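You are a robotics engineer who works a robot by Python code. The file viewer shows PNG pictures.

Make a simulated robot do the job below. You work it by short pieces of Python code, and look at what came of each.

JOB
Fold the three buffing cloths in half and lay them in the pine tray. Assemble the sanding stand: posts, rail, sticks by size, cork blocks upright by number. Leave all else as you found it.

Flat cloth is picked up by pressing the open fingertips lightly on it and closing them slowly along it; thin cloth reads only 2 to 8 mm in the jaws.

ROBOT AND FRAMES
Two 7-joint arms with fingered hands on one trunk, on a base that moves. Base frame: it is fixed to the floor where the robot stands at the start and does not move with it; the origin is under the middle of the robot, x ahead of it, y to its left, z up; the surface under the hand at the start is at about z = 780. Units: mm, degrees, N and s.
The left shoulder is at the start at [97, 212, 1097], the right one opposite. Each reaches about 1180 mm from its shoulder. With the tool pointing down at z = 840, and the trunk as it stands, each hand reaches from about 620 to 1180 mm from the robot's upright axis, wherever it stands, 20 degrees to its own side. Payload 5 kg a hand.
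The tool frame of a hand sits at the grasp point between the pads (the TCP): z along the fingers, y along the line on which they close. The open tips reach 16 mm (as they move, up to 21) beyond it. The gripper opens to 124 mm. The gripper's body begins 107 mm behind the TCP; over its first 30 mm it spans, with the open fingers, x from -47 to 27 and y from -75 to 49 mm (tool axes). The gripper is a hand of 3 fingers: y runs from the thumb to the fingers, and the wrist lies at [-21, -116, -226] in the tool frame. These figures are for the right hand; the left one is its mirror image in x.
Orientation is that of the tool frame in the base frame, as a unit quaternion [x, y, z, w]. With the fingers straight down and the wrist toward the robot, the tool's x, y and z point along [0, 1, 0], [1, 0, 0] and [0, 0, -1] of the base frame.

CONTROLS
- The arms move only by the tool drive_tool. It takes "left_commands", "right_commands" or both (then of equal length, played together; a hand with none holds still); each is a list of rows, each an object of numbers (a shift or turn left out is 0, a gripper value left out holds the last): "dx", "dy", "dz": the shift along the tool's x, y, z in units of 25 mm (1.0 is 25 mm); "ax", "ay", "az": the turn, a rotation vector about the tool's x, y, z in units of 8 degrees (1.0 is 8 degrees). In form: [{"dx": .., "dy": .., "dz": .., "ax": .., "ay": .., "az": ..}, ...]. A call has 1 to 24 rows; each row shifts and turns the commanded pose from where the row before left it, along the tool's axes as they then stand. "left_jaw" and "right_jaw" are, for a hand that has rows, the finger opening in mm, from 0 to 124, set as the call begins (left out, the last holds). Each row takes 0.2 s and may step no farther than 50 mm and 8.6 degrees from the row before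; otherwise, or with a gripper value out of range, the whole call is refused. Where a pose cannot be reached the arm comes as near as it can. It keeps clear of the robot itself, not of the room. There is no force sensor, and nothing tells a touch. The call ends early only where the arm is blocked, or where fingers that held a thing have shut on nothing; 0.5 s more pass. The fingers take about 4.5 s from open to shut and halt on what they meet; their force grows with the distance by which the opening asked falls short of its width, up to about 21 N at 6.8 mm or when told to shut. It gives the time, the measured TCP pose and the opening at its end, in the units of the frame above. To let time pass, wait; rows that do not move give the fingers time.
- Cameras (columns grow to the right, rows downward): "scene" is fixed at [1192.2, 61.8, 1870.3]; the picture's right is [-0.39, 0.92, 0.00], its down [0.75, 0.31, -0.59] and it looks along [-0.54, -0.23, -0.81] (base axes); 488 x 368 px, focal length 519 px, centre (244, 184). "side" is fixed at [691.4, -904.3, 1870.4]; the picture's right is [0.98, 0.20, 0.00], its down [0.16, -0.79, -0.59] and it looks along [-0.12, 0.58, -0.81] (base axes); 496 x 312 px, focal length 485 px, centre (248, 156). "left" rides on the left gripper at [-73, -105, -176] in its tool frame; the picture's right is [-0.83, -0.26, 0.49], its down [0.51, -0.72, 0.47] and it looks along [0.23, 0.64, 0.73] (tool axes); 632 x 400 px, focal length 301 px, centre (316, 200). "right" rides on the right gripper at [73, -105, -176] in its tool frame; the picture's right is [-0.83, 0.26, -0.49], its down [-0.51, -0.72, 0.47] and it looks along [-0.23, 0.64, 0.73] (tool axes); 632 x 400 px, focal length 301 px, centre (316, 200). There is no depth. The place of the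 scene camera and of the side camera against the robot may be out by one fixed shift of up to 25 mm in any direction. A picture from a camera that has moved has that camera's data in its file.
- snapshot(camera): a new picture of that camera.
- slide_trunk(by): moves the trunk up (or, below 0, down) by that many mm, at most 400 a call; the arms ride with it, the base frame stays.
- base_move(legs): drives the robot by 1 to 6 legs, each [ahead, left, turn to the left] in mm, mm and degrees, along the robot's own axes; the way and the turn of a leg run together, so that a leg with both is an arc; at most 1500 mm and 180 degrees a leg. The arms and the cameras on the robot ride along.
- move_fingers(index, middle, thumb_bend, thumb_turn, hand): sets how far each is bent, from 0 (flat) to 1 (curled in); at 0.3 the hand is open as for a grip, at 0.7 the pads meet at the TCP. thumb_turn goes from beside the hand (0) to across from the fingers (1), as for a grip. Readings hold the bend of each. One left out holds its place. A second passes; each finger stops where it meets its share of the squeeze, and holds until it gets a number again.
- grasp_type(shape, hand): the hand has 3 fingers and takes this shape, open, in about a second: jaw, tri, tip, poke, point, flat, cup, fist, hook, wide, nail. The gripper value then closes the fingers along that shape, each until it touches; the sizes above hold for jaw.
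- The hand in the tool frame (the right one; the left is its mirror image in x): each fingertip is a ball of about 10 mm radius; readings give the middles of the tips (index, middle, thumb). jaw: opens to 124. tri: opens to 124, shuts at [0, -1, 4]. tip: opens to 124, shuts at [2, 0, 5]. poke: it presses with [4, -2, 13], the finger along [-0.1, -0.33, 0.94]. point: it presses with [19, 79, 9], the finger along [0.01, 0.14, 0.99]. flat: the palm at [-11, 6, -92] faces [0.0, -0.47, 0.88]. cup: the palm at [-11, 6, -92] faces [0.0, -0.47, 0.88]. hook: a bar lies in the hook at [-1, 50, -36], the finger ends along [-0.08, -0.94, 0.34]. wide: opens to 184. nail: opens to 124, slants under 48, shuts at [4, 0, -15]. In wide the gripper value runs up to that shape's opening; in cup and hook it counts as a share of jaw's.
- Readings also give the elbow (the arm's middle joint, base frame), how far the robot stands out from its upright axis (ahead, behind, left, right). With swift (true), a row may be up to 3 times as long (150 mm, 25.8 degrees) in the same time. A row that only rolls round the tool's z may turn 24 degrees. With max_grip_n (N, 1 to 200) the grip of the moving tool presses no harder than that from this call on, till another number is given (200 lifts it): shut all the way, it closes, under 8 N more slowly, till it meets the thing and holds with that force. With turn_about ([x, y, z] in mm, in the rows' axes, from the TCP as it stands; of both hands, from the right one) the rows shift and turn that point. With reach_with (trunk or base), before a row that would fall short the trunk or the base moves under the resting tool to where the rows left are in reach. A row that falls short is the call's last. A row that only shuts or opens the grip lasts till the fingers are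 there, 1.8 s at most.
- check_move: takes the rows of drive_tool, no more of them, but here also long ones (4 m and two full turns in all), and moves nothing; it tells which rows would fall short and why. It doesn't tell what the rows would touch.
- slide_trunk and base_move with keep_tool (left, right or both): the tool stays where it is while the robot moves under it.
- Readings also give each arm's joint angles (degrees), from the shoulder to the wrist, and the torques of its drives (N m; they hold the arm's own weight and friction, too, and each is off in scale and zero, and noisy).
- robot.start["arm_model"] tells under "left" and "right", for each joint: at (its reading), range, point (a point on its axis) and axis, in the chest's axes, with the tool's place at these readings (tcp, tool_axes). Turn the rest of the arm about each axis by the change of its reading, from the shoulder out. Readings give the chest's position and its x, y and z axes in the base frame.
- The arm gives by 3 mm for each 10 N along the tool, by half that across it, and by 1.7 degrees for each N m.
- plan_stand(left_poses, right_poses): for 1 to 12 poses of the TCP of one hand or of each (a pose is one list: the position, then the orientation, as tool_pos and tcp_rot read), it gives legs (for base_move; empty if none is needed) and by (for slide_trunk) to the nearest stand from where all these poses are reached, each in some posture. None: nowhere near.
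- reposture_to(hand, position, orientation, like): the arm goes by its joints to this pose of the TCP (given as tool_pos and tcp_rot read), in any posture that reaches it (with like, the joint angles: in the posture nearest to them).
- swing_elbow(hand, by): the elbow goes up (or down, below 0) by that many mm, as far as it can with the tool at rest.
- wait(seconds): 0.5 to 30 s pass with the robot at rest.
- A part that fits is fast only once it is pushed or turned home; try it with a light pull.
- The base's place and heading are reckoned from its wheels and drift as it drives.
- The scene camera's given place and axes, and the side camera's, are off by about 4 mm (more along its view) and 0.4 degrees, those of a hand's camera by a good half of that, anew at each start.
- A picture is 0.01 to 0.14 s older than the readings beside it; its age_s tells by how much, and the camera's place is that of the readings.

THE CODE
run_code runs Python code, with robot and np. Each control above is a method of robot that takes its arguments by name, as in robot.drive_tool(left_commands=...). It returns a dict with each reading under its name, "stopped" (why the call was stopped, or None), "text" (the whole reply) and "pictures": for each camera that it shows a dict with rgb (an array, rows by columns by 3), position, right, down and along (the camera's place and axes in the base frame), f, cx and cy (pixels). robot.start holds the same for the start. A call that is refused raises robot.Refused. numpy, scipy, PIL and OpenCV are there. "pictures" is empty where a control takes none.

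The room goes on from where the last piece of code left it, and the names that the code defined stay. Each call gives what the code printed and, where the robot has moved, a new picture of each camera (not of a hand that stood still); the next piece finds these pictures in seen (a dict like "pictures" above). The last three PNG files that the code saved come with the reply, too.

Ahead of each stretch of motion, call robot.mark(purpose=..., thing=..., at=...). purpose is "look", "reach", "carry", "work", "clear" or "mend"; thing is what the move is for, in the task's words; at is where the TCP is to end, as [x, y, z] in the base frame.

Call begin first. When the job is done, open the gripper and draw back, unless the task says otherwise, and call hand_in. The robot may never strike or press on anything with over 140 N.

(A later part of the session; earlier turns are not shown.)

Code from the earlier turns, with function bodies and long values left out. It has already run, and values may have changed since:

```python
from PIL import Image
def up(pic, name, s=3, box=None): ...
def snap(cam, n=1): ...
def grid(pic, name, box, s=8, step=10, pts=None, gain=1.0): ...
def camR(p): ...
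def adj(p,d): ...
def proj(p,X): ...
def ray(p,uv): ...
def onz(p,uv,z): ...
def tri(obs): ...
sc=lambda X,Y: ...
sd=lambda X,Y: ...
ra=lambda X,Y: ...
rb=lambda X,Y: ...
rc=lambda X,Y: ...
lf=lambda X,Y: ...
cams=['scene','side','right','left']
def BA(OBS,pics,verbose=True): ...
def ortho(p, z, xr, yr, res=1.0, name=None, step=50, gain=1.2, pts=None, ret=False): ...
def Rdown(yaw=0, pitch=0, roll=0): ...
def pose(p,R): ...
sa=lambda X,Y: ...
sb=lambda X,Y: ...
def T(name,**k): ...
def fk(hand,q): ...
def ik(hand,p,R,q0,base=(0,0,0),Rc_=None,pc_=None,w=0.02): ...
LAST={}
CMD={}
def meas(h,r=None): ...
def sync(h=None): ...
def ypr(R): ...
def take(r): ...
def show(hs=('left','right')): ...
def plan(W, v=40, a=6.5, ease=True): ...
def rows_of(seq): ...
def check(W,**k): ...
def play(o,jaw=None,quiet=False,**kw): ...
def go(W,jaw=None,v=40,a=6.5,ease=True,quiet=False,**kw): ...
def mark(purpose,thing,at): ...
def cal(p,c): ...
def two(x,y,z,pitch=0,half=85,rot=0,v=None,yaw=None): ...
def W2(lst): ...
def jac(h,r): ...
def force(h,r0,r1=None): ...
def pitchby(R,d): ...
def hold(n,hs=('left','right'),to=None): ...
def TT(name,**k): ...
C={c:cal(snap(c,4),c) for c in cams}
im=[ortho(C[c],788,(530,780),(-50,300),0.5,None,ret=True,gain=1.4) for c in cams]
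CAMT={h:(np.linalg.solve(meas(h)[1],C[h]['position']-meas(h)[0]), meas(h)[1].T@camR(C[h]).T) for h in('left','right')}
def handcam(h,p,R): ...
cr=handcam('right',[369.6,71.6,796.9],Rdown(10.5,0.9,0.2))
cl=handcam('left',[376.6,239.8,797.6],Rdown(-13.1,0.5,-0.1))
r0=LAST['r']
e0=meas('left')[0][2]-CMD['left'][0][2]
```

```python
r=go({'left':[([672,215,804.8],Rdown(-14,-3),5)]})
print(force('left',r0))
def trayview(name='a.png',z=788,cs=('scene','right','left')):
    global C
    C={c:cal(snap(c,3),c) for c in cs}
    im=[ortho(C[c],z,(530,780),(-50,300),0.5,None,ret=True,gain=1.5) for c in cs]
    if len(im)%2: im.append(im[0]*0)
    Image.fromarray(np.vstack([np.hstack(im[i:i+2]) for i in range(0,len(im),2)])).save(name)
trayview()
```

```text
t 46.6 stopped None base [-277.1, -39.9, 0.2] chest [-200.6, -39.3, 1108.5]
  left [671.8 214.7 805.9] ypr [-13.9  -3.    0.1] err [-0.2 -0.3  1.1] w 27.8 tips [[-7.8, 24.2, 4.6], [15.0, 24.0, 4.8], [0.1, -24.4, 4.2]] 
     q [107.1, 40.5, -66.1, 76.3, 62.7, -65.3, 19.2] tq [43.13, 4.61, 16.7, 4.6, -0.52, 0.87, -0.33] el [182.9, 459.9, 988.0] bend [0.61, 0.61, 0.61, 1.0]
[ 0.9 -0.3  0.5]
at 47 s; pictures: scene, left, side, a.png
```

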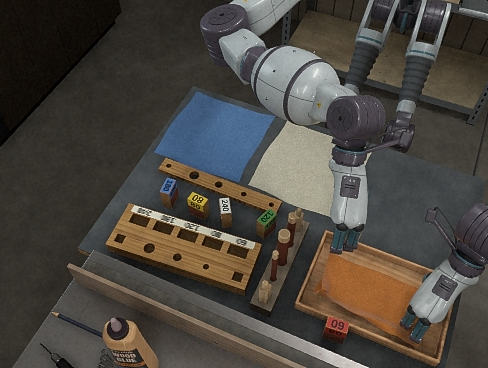

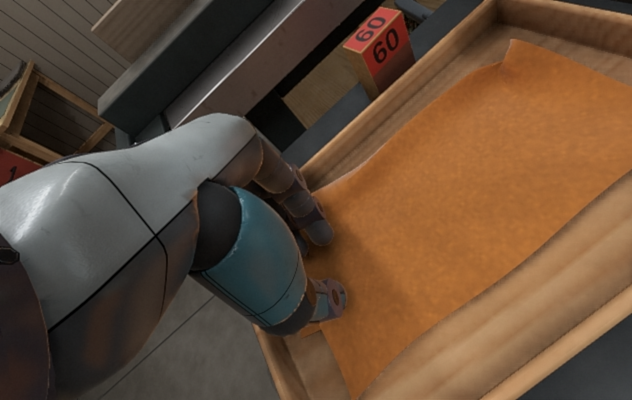

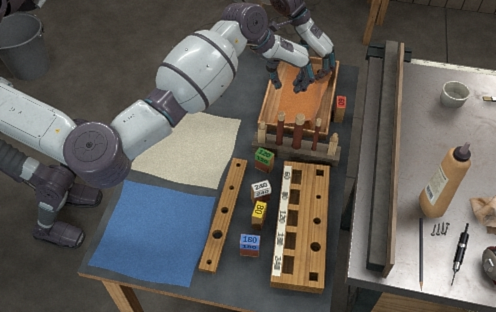

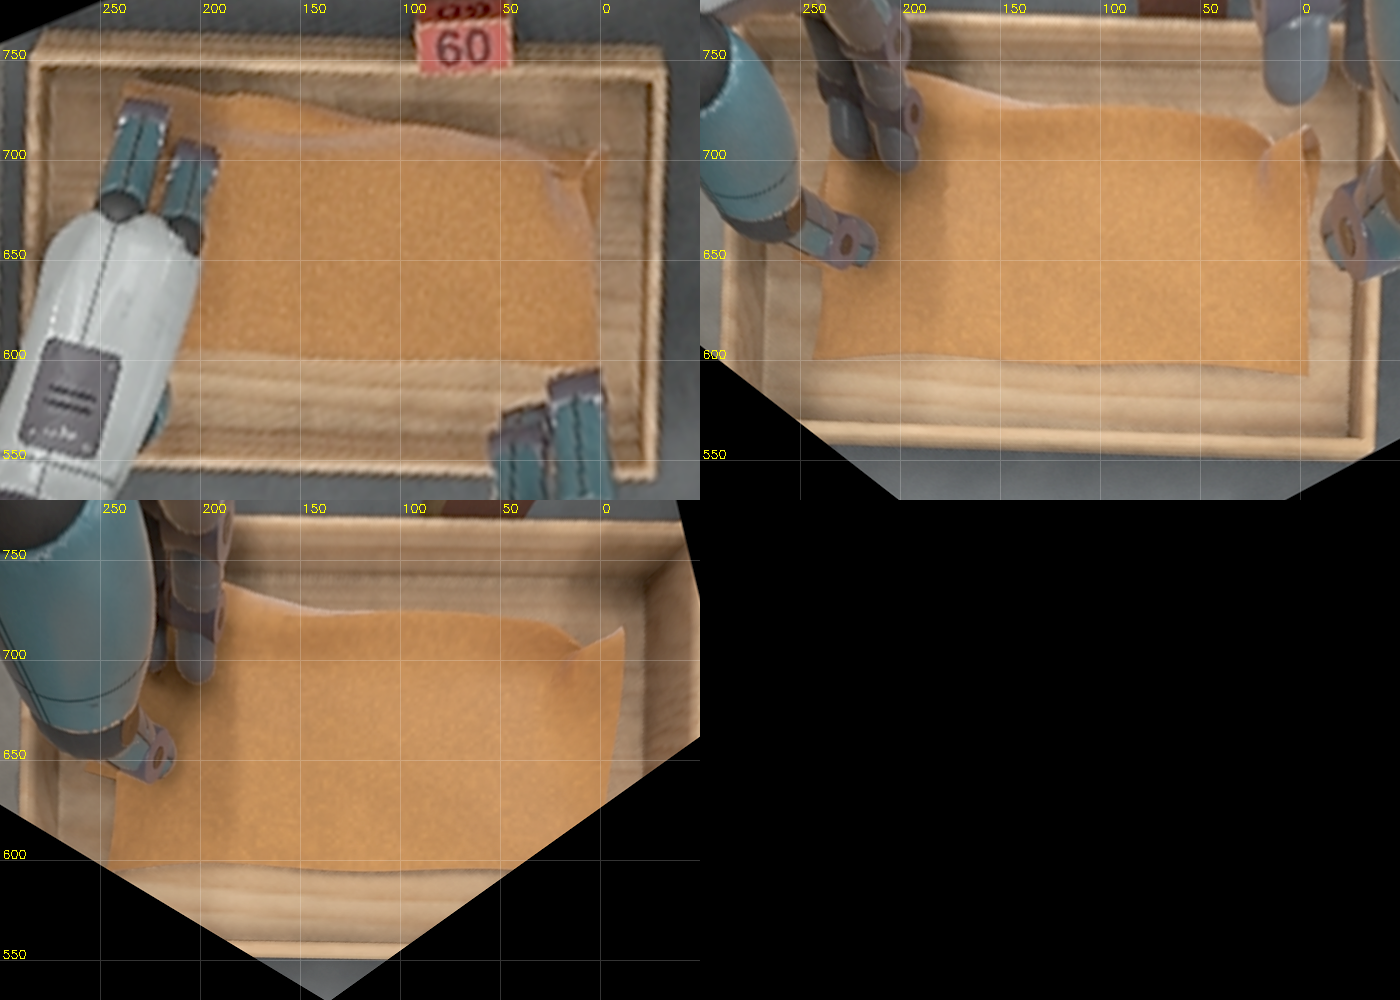

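```python
def tcp_for(point,R,tip): return np.array(point,float)-R@np.array(tip,float)
Rt=Rdown(0,7)
pt=tcp_for([592,229,812],Rt,[0.1,-24.4,4.2]); print(pt)
r=go({'left':[([659,213,804.8],Rdown(-11,-3),6),([655,214,822],Rdown(-9,-1),10),(pt+[4,0,6],Rt,20),(pt,Rt,10)]})
trayview()
```

```text
[615.7 228.9 819.1]
t 48.9 stopped None base [-277.0, -39.9, 0.2] chest [-200.7, -39.1, 1108.6]
  left [614.8 228.7 820. ] ypr [0.1 7.2 0.2] err [-0.9 -0.2  0.9] w 27.8 tips [[-7.8, 24.2, 4.6], [16.3, 23.9, 4.9], [0.1, -24.4, 4.2]] 
     q [102.3, 50.0, -65.6, 96.9, 44.6, -65.8, 47.4] tq [37.88, 6.05, 18.34, 3.86, -1.1, 0.92, -0.26] el [124.9, 519.9, 979.1] bend [0.61, 0.61, 0.61, 1.0]
at 49 s; pictures: scene, left, side, a.png
```

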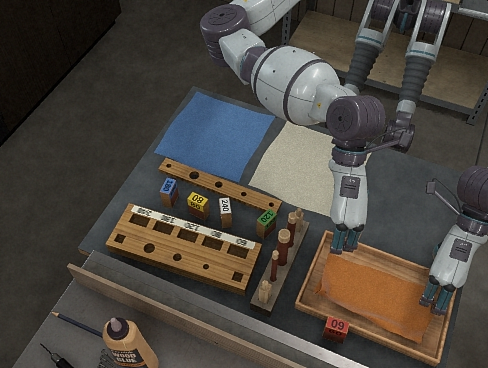

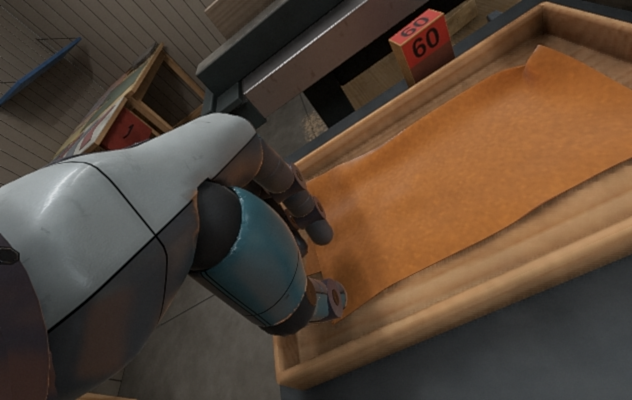

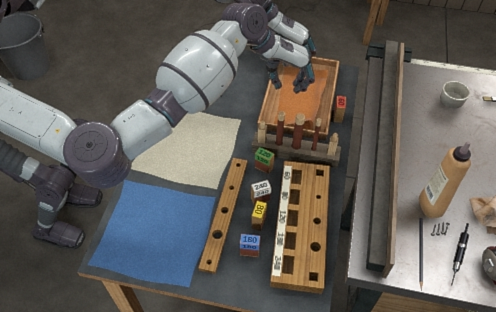

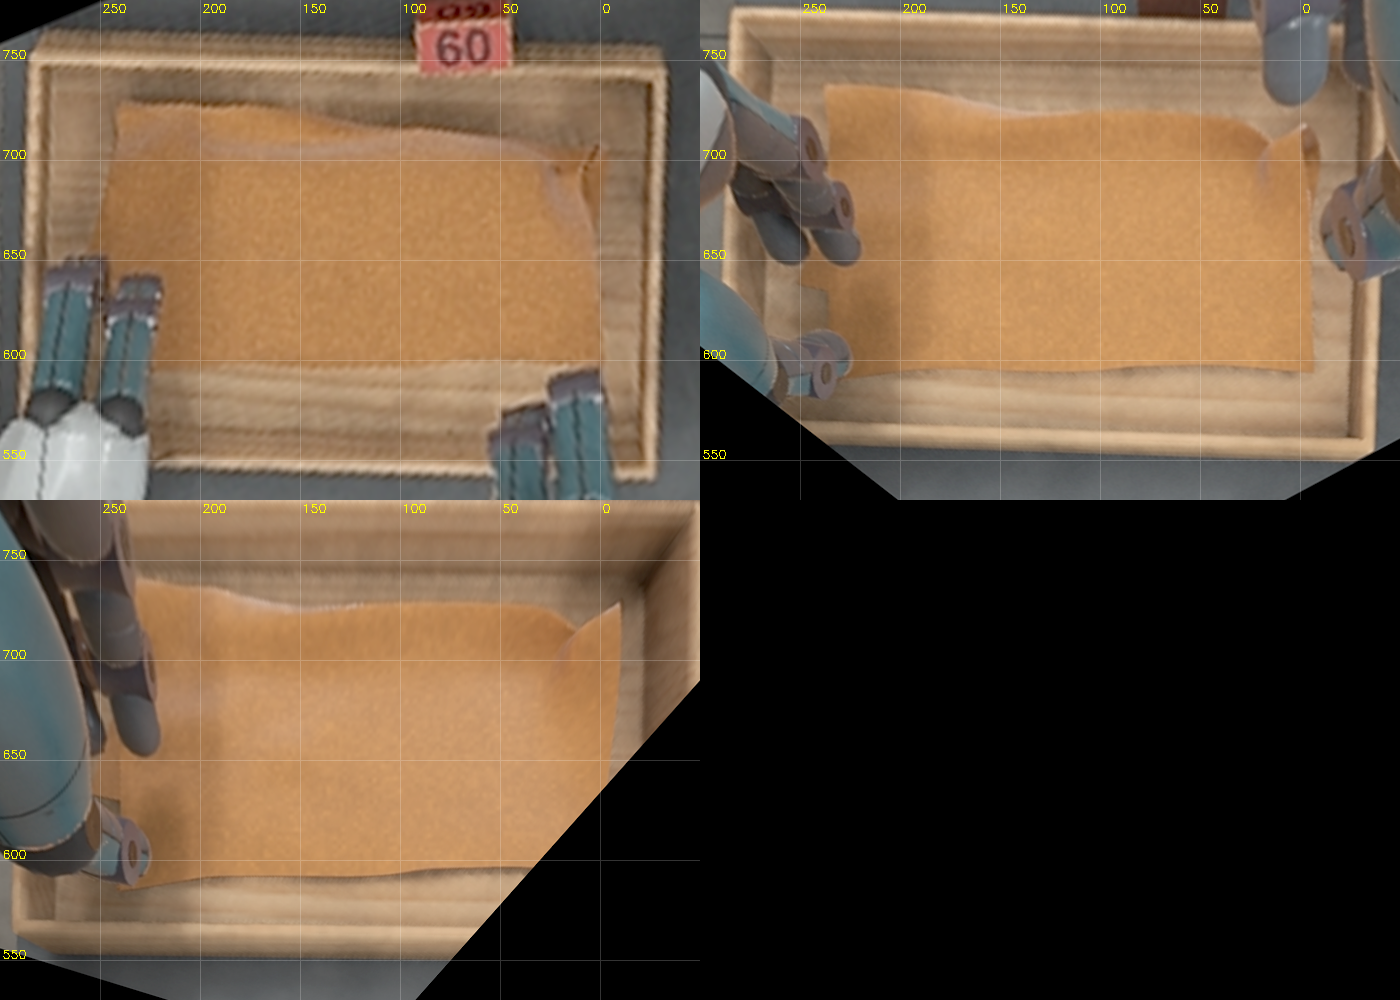

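```python
r0=LAST['r']; e0=meas('left')[0][2]-CMD['left'][0][2]
p0=tcp_for([594.5,228,796.3],Rt,[0.1,-24.4,4.2])
for dz in (0,-1.5,-3):
    r=go({'left':[(p0+[0,0,dz],Rt,10)]},quiet=True)
    e=meas('left')[0][2]-CMD['left'][0][2]-e0; print(CMD['left'][0],meas('left')[0],round(e,1),force('left',r0))
    if e>0.5: break
p0=CMD['left'][0].copy()
r=go({'left':[(p0+[17,6,0],Rdown(-2,7),5)]})
trayview()
```

```text
[618.2 227.9 803.4] [617.2 227.3 807.7] 3.4 [1.  0.4 4.4]
t 51.5 stopped None base [-277.1, -39.9, 0.2] chest [-200.8, -39.5, 1108.2]
  left [634.4 233.3 807.4] ypr [-1.8  6.9 -0.1] err [-0.8 -0.6  4. ] w 28.7 tips [[-7.8, 24.2, 4.6], [16.3, 23.9, 4.9], [-0.1, -24.8, 3.2]] 
     q [102.8, 48.8, -66.5, 92.4, 46.8, -62.2, 43.4] tq [34.82, 5.24, 16.71, 3.46, -1.13, 0.6, -0.45] el [132.0, 512.1, 978.1] bend [0.61, 0.61, 0.6, 1.0]
at 51 s; pictures: scene, left, side, a.png
```

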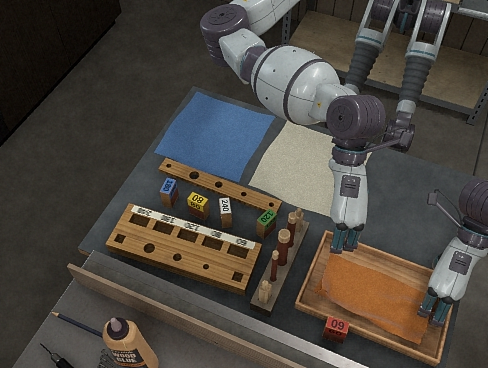

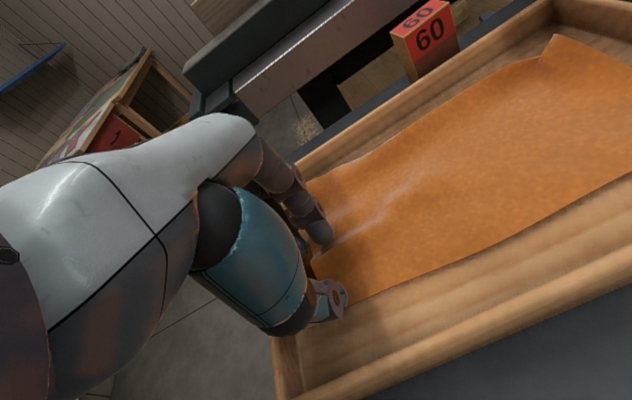

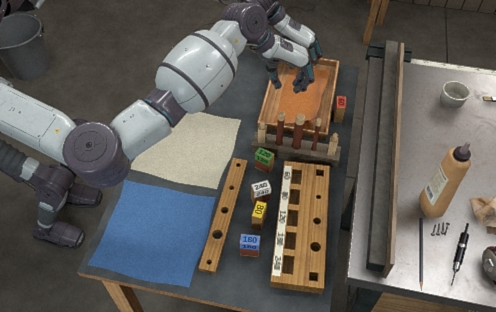

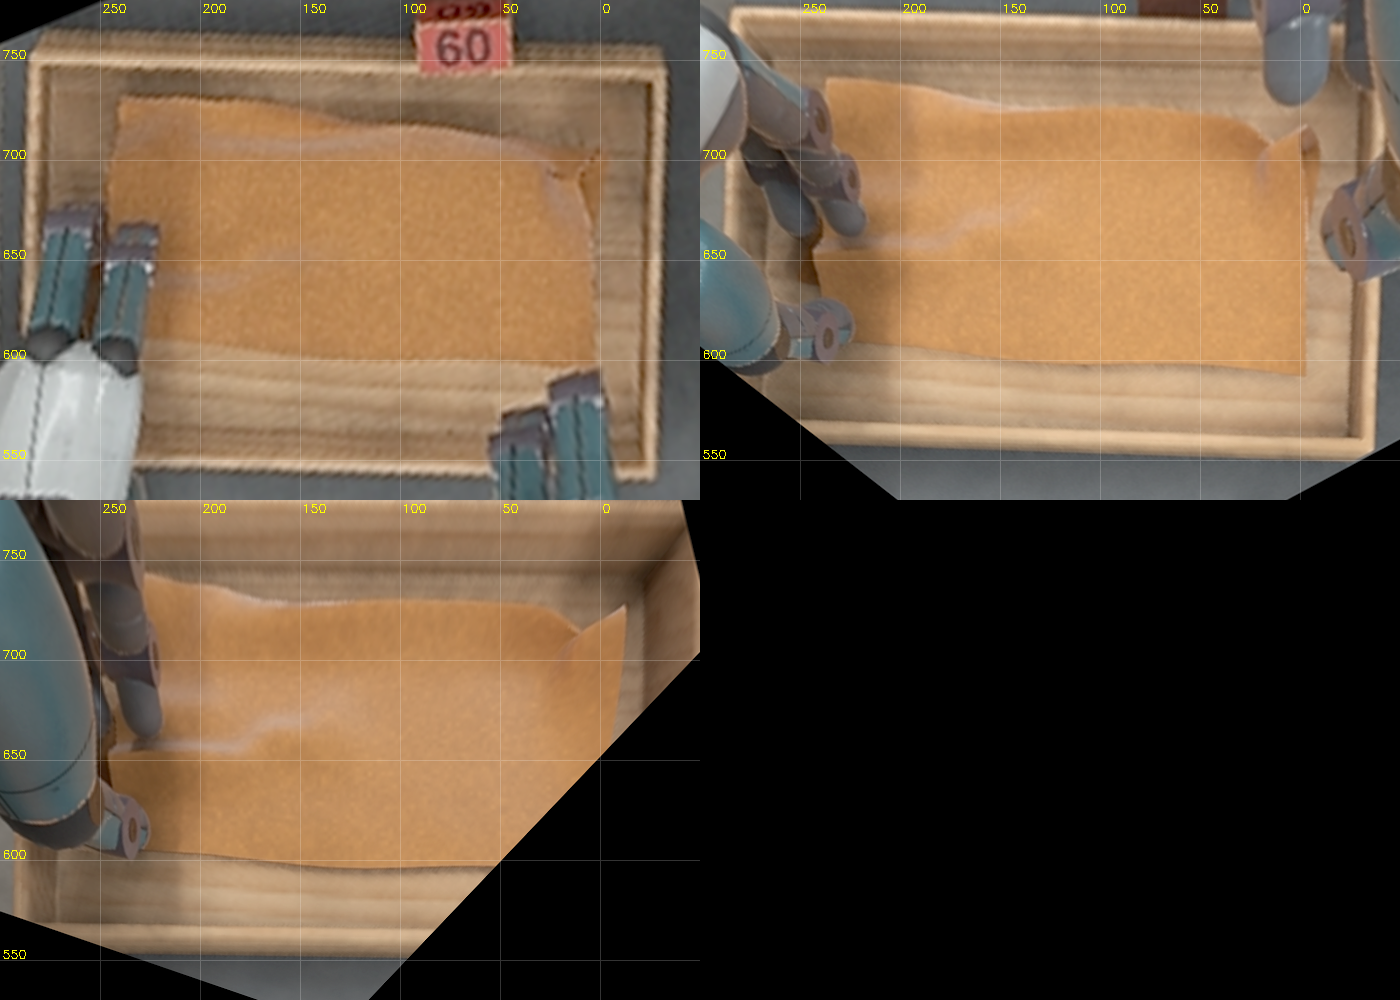

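```python
C={c:cal(snap(c,5),c) for c in cams}
grid(C['right'],'a.png',(0,90,180,240),s=7,step=20,gain=1.6)
grid(C['left'],'b.png',(260,170,420,350),s=6,step=20,gain=1.9)
grid(C['scene'],'c.png',(395,270,470,365),s=11,step=20,gain=1.6)
def tips(h,r=None):
    r=LAST['r'] if r is None else r
    p,R=meas(h,r); return np.array(r[h+'_fingertips'])@R.T+p
print(tips('left'))
```

```text
[[658.7 224.7 805.8]
 [659.2 248.8 805.4]
 [610.2 233.9 801.2]]
at 51 s; pictures: a.png, b.png, c.png
```

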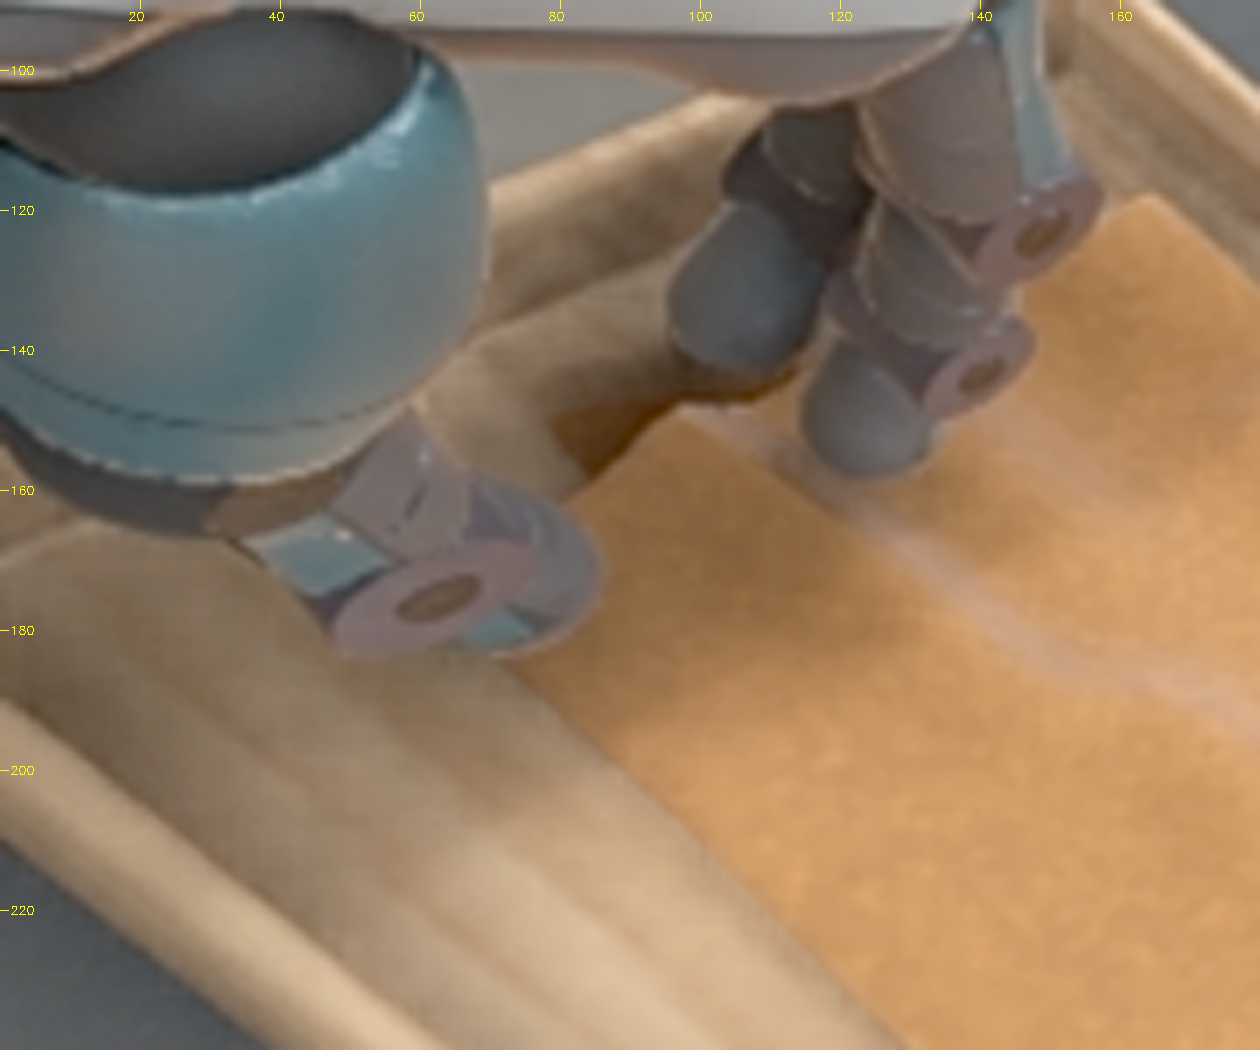

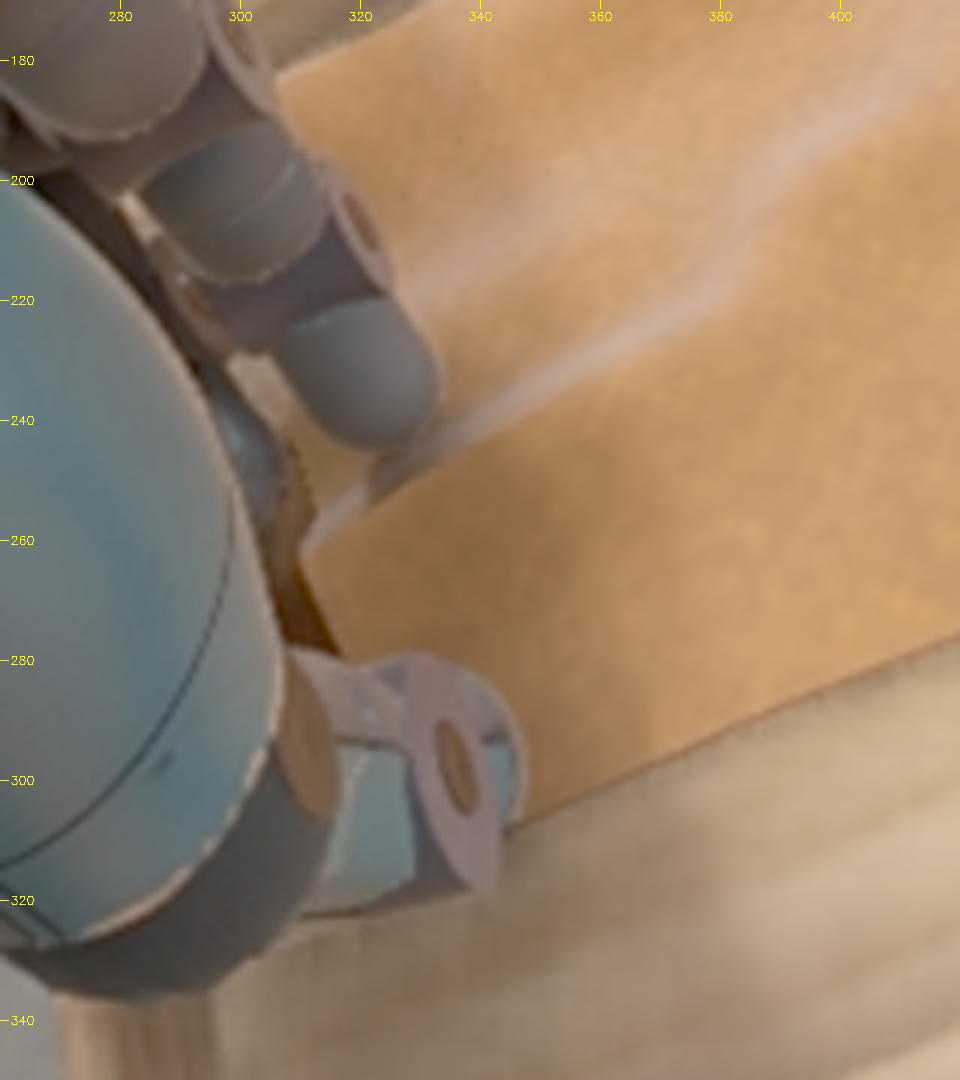

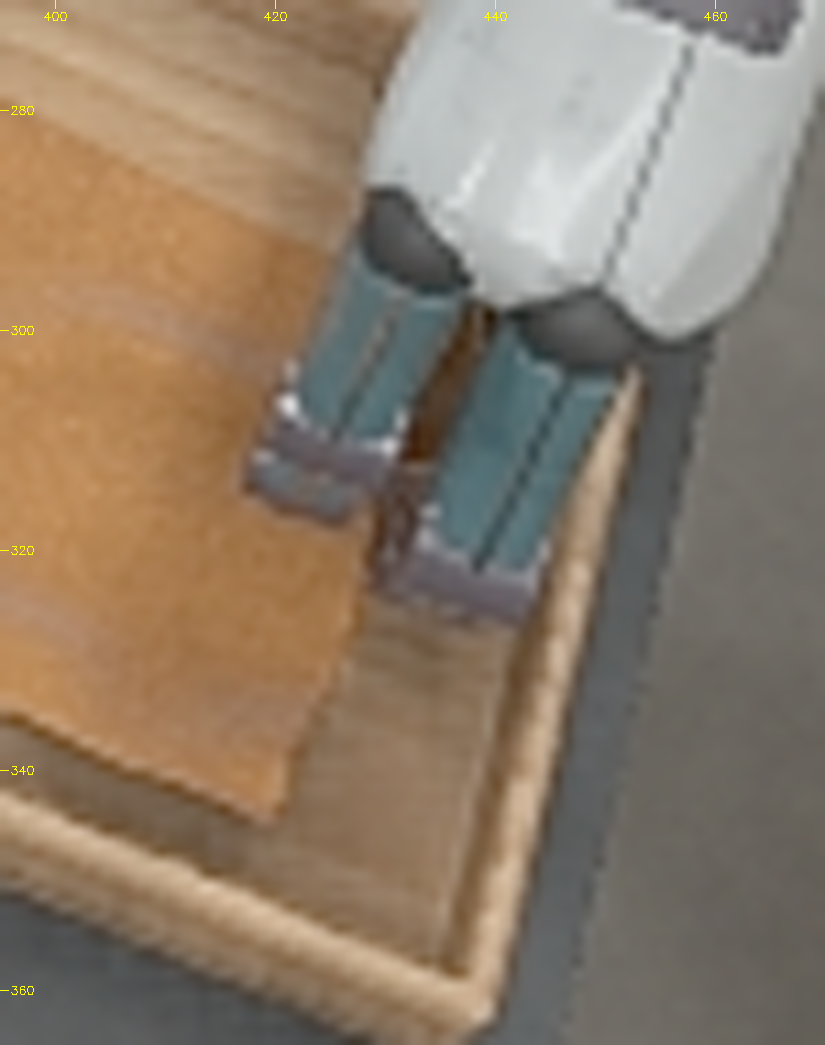

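```python
TH=[0.0,-24.5,4.0]
def thumb_at(x,y,z,yaw,pitch,v): 
    R=Rdown(yaw,pitch); return (tcp_for([x,y,z],R,TH),R,v)
r=go({'left':[thumb_at(617,235,799,-3,9,5),thumb_at(626,234,804,-4,13,5),thumb_at(660,231,804.2,-5,17,7)]})
print(tips('left'))
trayview()
grid(C['right'],'b.png',(0,70,220,240),s=6,step=20,gain=1.6)
```

```text
t 53.8 stopped None base [-277.0, -39.9, 0.2] chest [-200.1, -39.3, 1108.7]
  left [681.3 228.8 815.5] ypr [-5.1 16.9 -0.1] err [-0.9 -0.3  0.3] w 28.4 tips [[-7.8, 24.2, 4.6], [16.3, 23.9, 4.9], [-0.1, -24.8, 3.2]] 
     q [101.3, 47.5, -65.8, 89.2, 40.3, -51.1, 42.8] tq [40.38, 6.28, 17.87, 4.46, -1.04, 1.39, -0.07] el [136.1, 505.1, 967.2] bend [0.61, 0.61, 0.61, 1.0]
[[705.  218.9 818.2]
 [706.9 242.9 817.8]
 [658.6 230.7 805.2]]
at 54 s; pictures: scene, left, side, a.png, b.png
```

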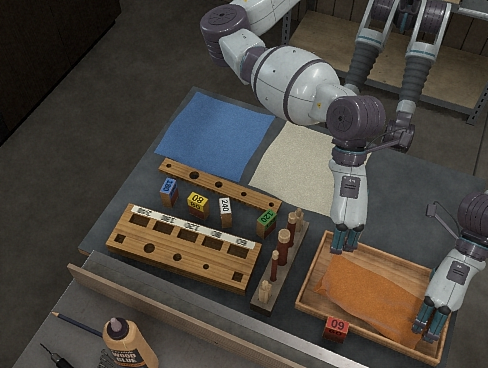

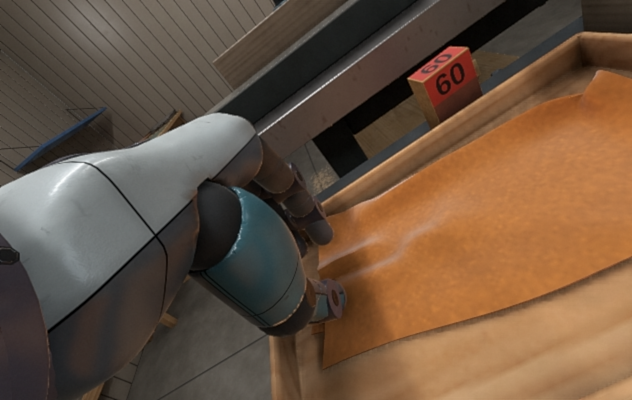

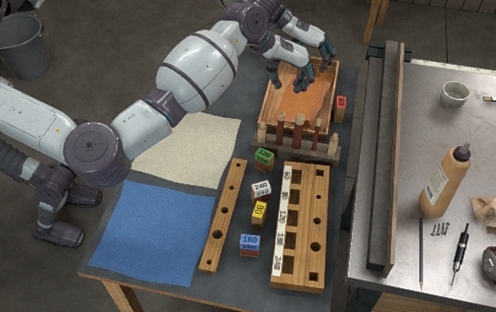

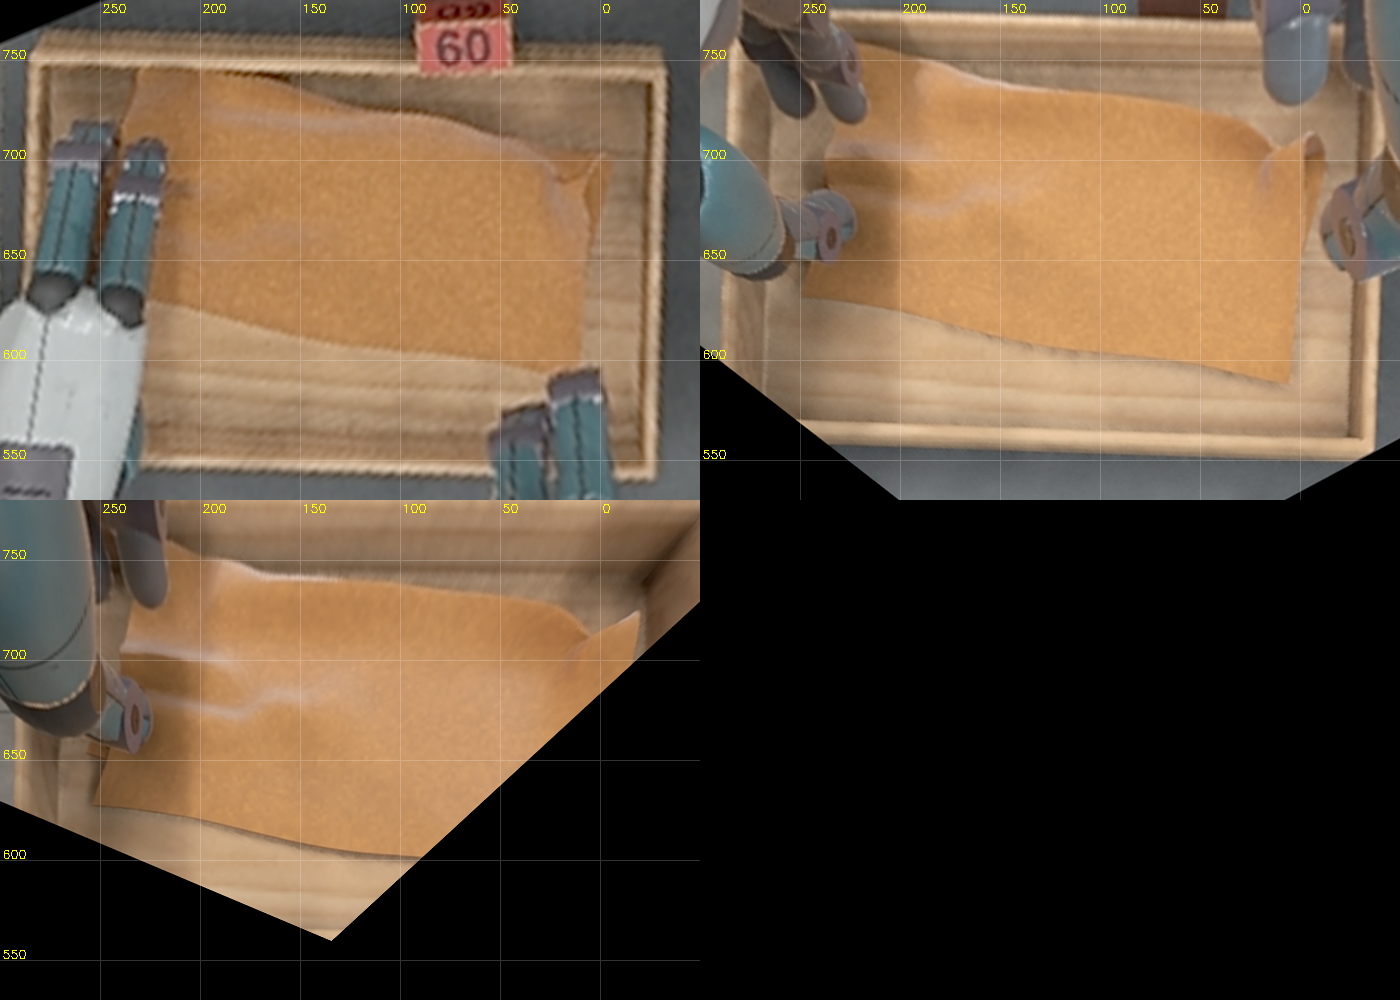

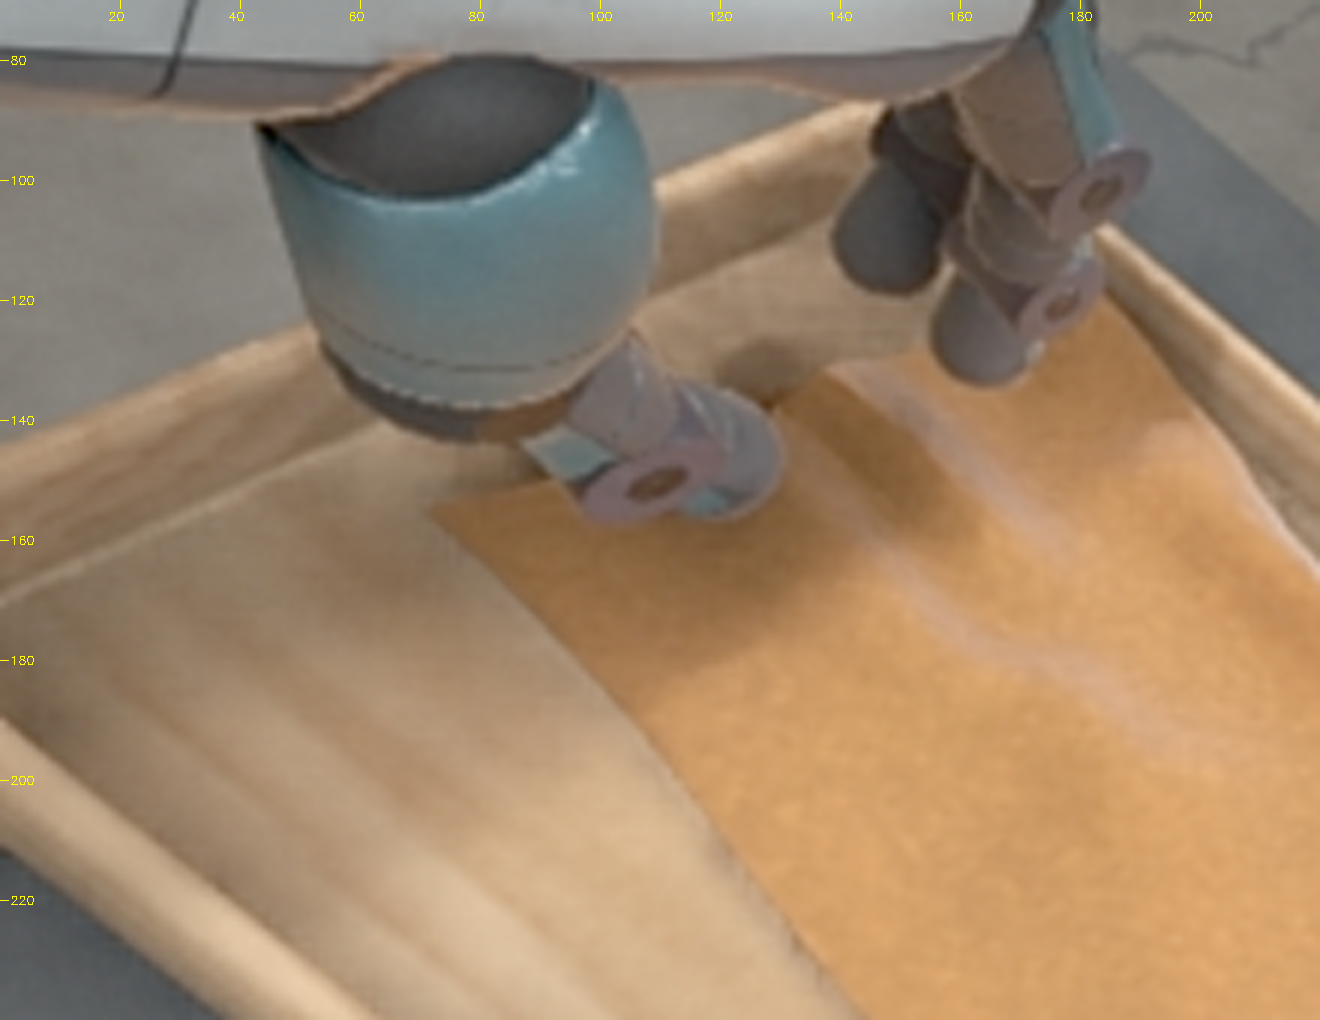

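```python
r=go({'left':[thumb_at(686,230,804.0,-6,18,6)]})
print(tips('left'))
trayview()
grid(C['right'],'b.png',(0,70,220,240),s=6,step=20,gain=1.6)
```

```text
t 55.3 stopped None base [-277.1, -39.9, 0.2] chest [-200.1, -39.4, 1108.7]
  left [707.  227.6 815.4] ypr [-6.  17.7  0.2] err [-0.9 -0.1  0. ] w 28.4 tips [[-7.8, 24.2, 4.6], [16.3, 23.9, 4.9], [-0.1, -24.8, 3.2]] 
     q [102.0, 45.2, -65.7, 84.6, 41.2, -48.8, 39.7] tq [41.86, 5.64, 18.69, 5.11, -1.04, 1.34, -0.07] el [150.1, 490.0, 965.9] bend [0.61, 0.61, 0.61, 1.0]
[[730.5 217.3 818.3]
 [732.8 241.3 818. ]
 [684.5 229.9 804.8]]
at 55 s; pictures: scene, left, side, a.png, b.png
```

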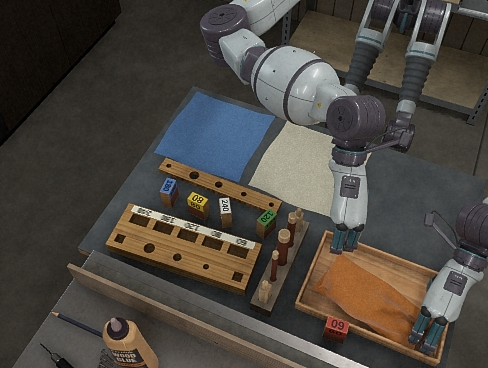

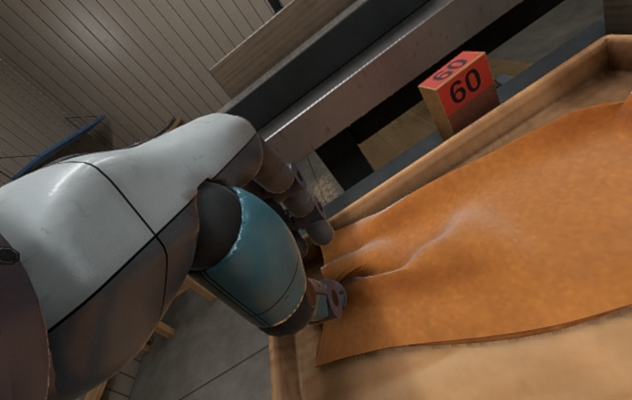

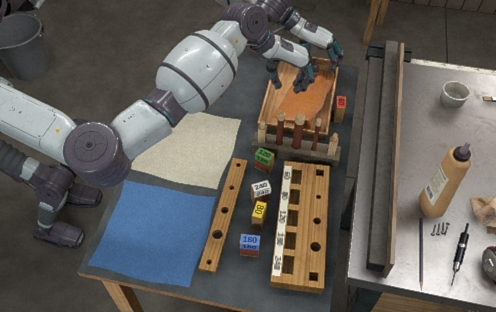

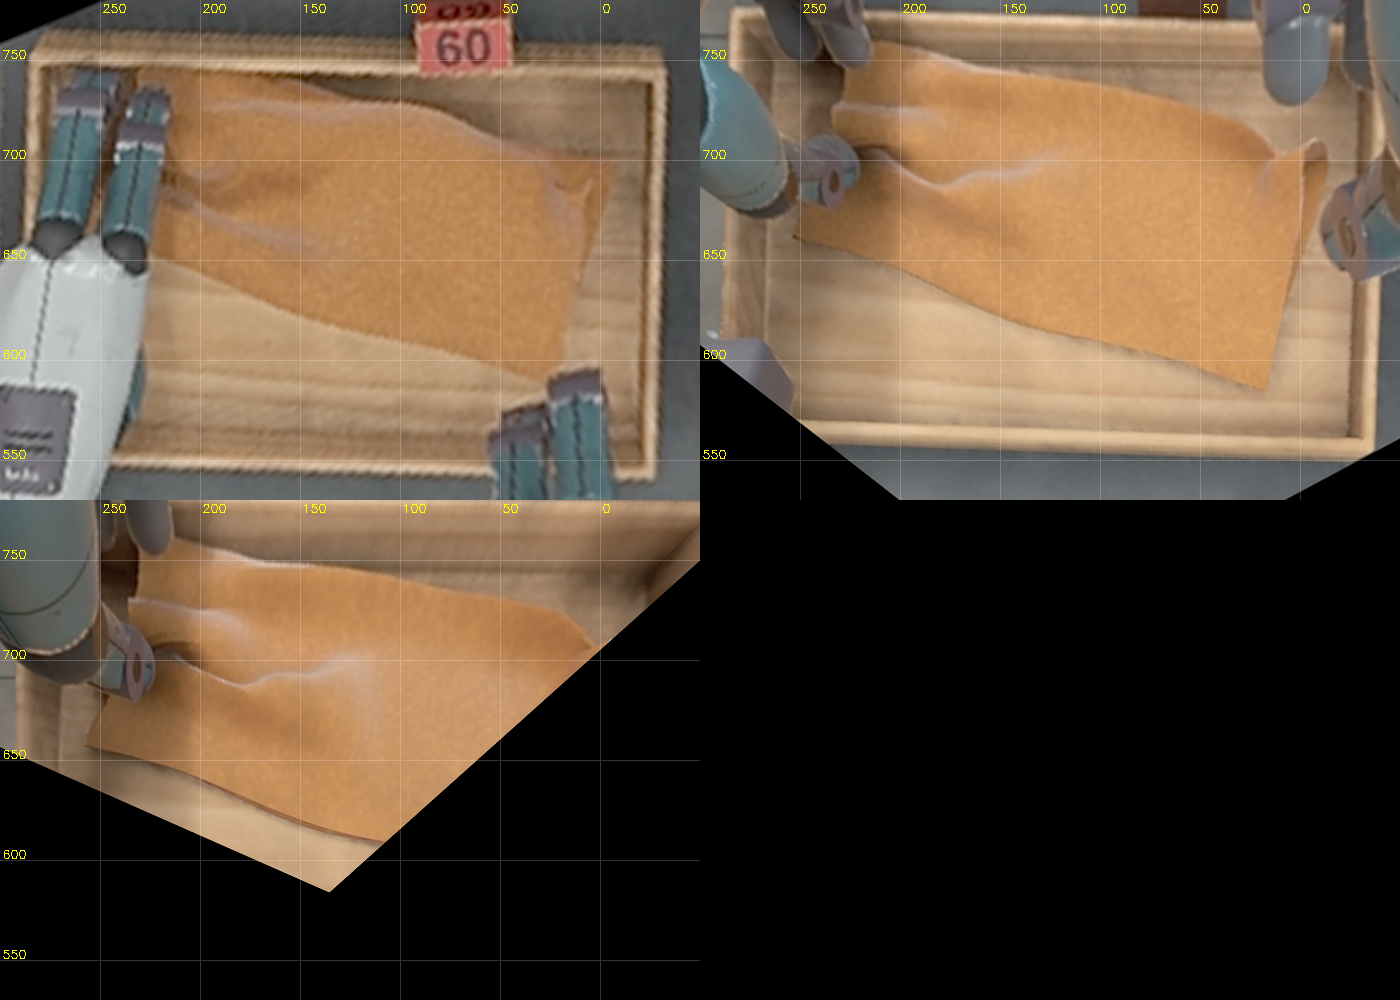

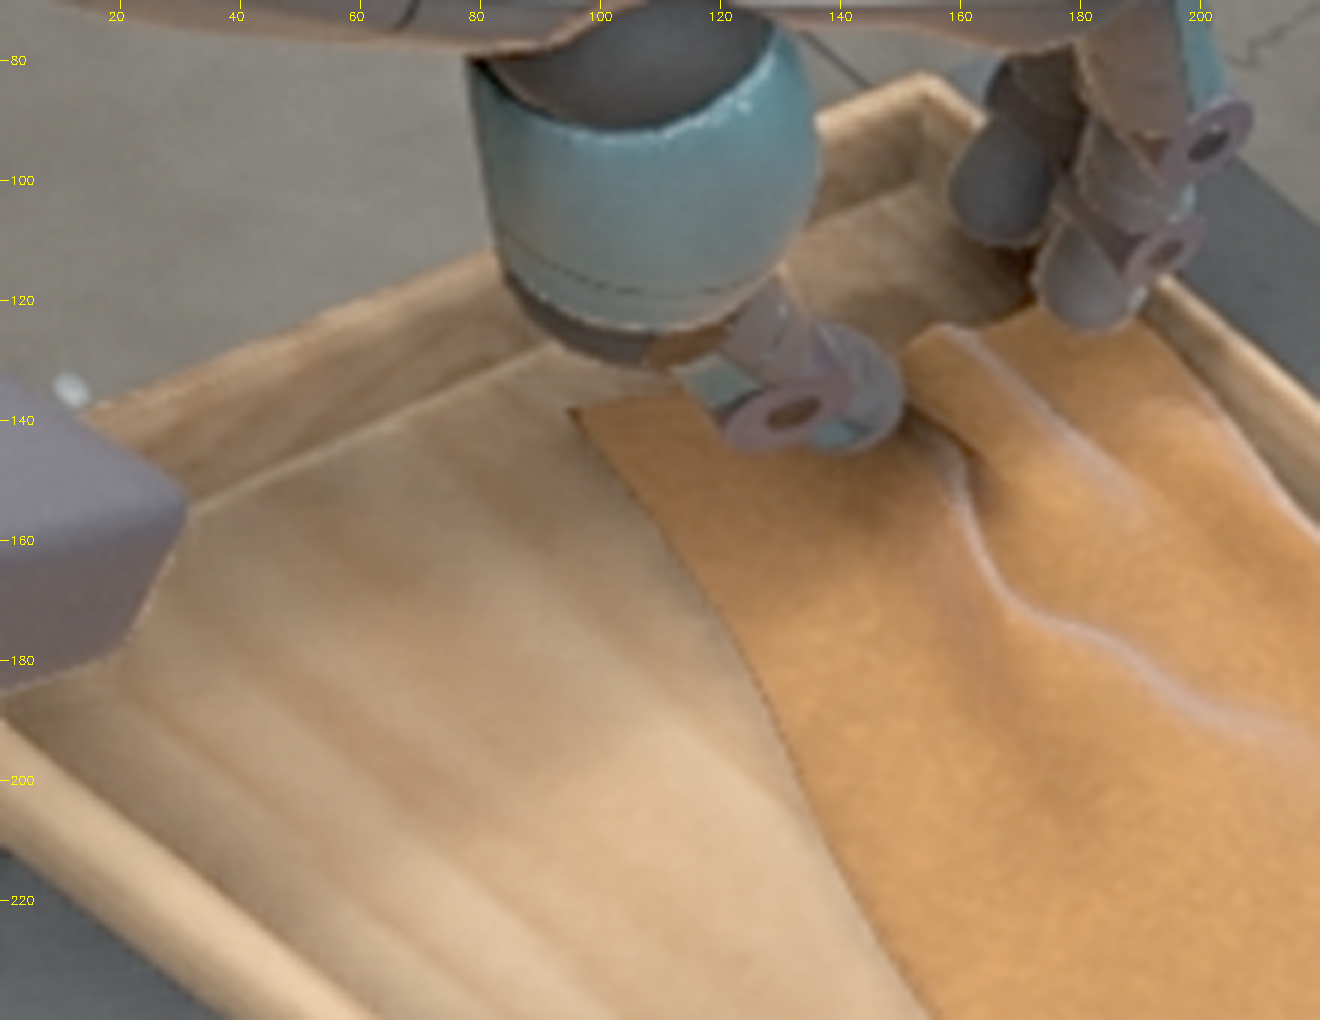

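```python
r=go({'left':[thumb_at(686,230,800.3,-6,18,4),thumb_at(670,228,800.0,-3,15,6),thumb_at(630,224,800.0,3,12,7)]})
print(tips('left'))
trayview()
grid(C['right'],'b.png',(0,90,220,260),s=6,step=20,gain=1.6)
```

```text
t 57.8 stopped None base [-277.1, -39.9, 0.2] chest [-200.3, -39.4, 1108.4]
  left [652.7 224.4 810.6] ypr [ 3.  12.3 -0.2] err [-0.4 -0.8  1.6] w 29.0 tips [[-7.8, 24.2, 4.6], [16.3, 23.9, 4.9], [-0.1, -24.8, 3.2]] 
     q [101.3, 47.2, -65.7, 93.2, 37.3, -62.2, 51.7] tq [37.6, 6.04, 16.2, 3.57, -0.84, 0.45, -0.16] el [138.2, 503.1, 965.8] bend [0.61, 0.61, 0.6, 1.0]
[[677.7 217.9 811.3]
 [676.2 241.9 810.8]
 [629.2 223.1 802.2]]
at 58 s; pictures: scene, left, side, a.png, b.png
```

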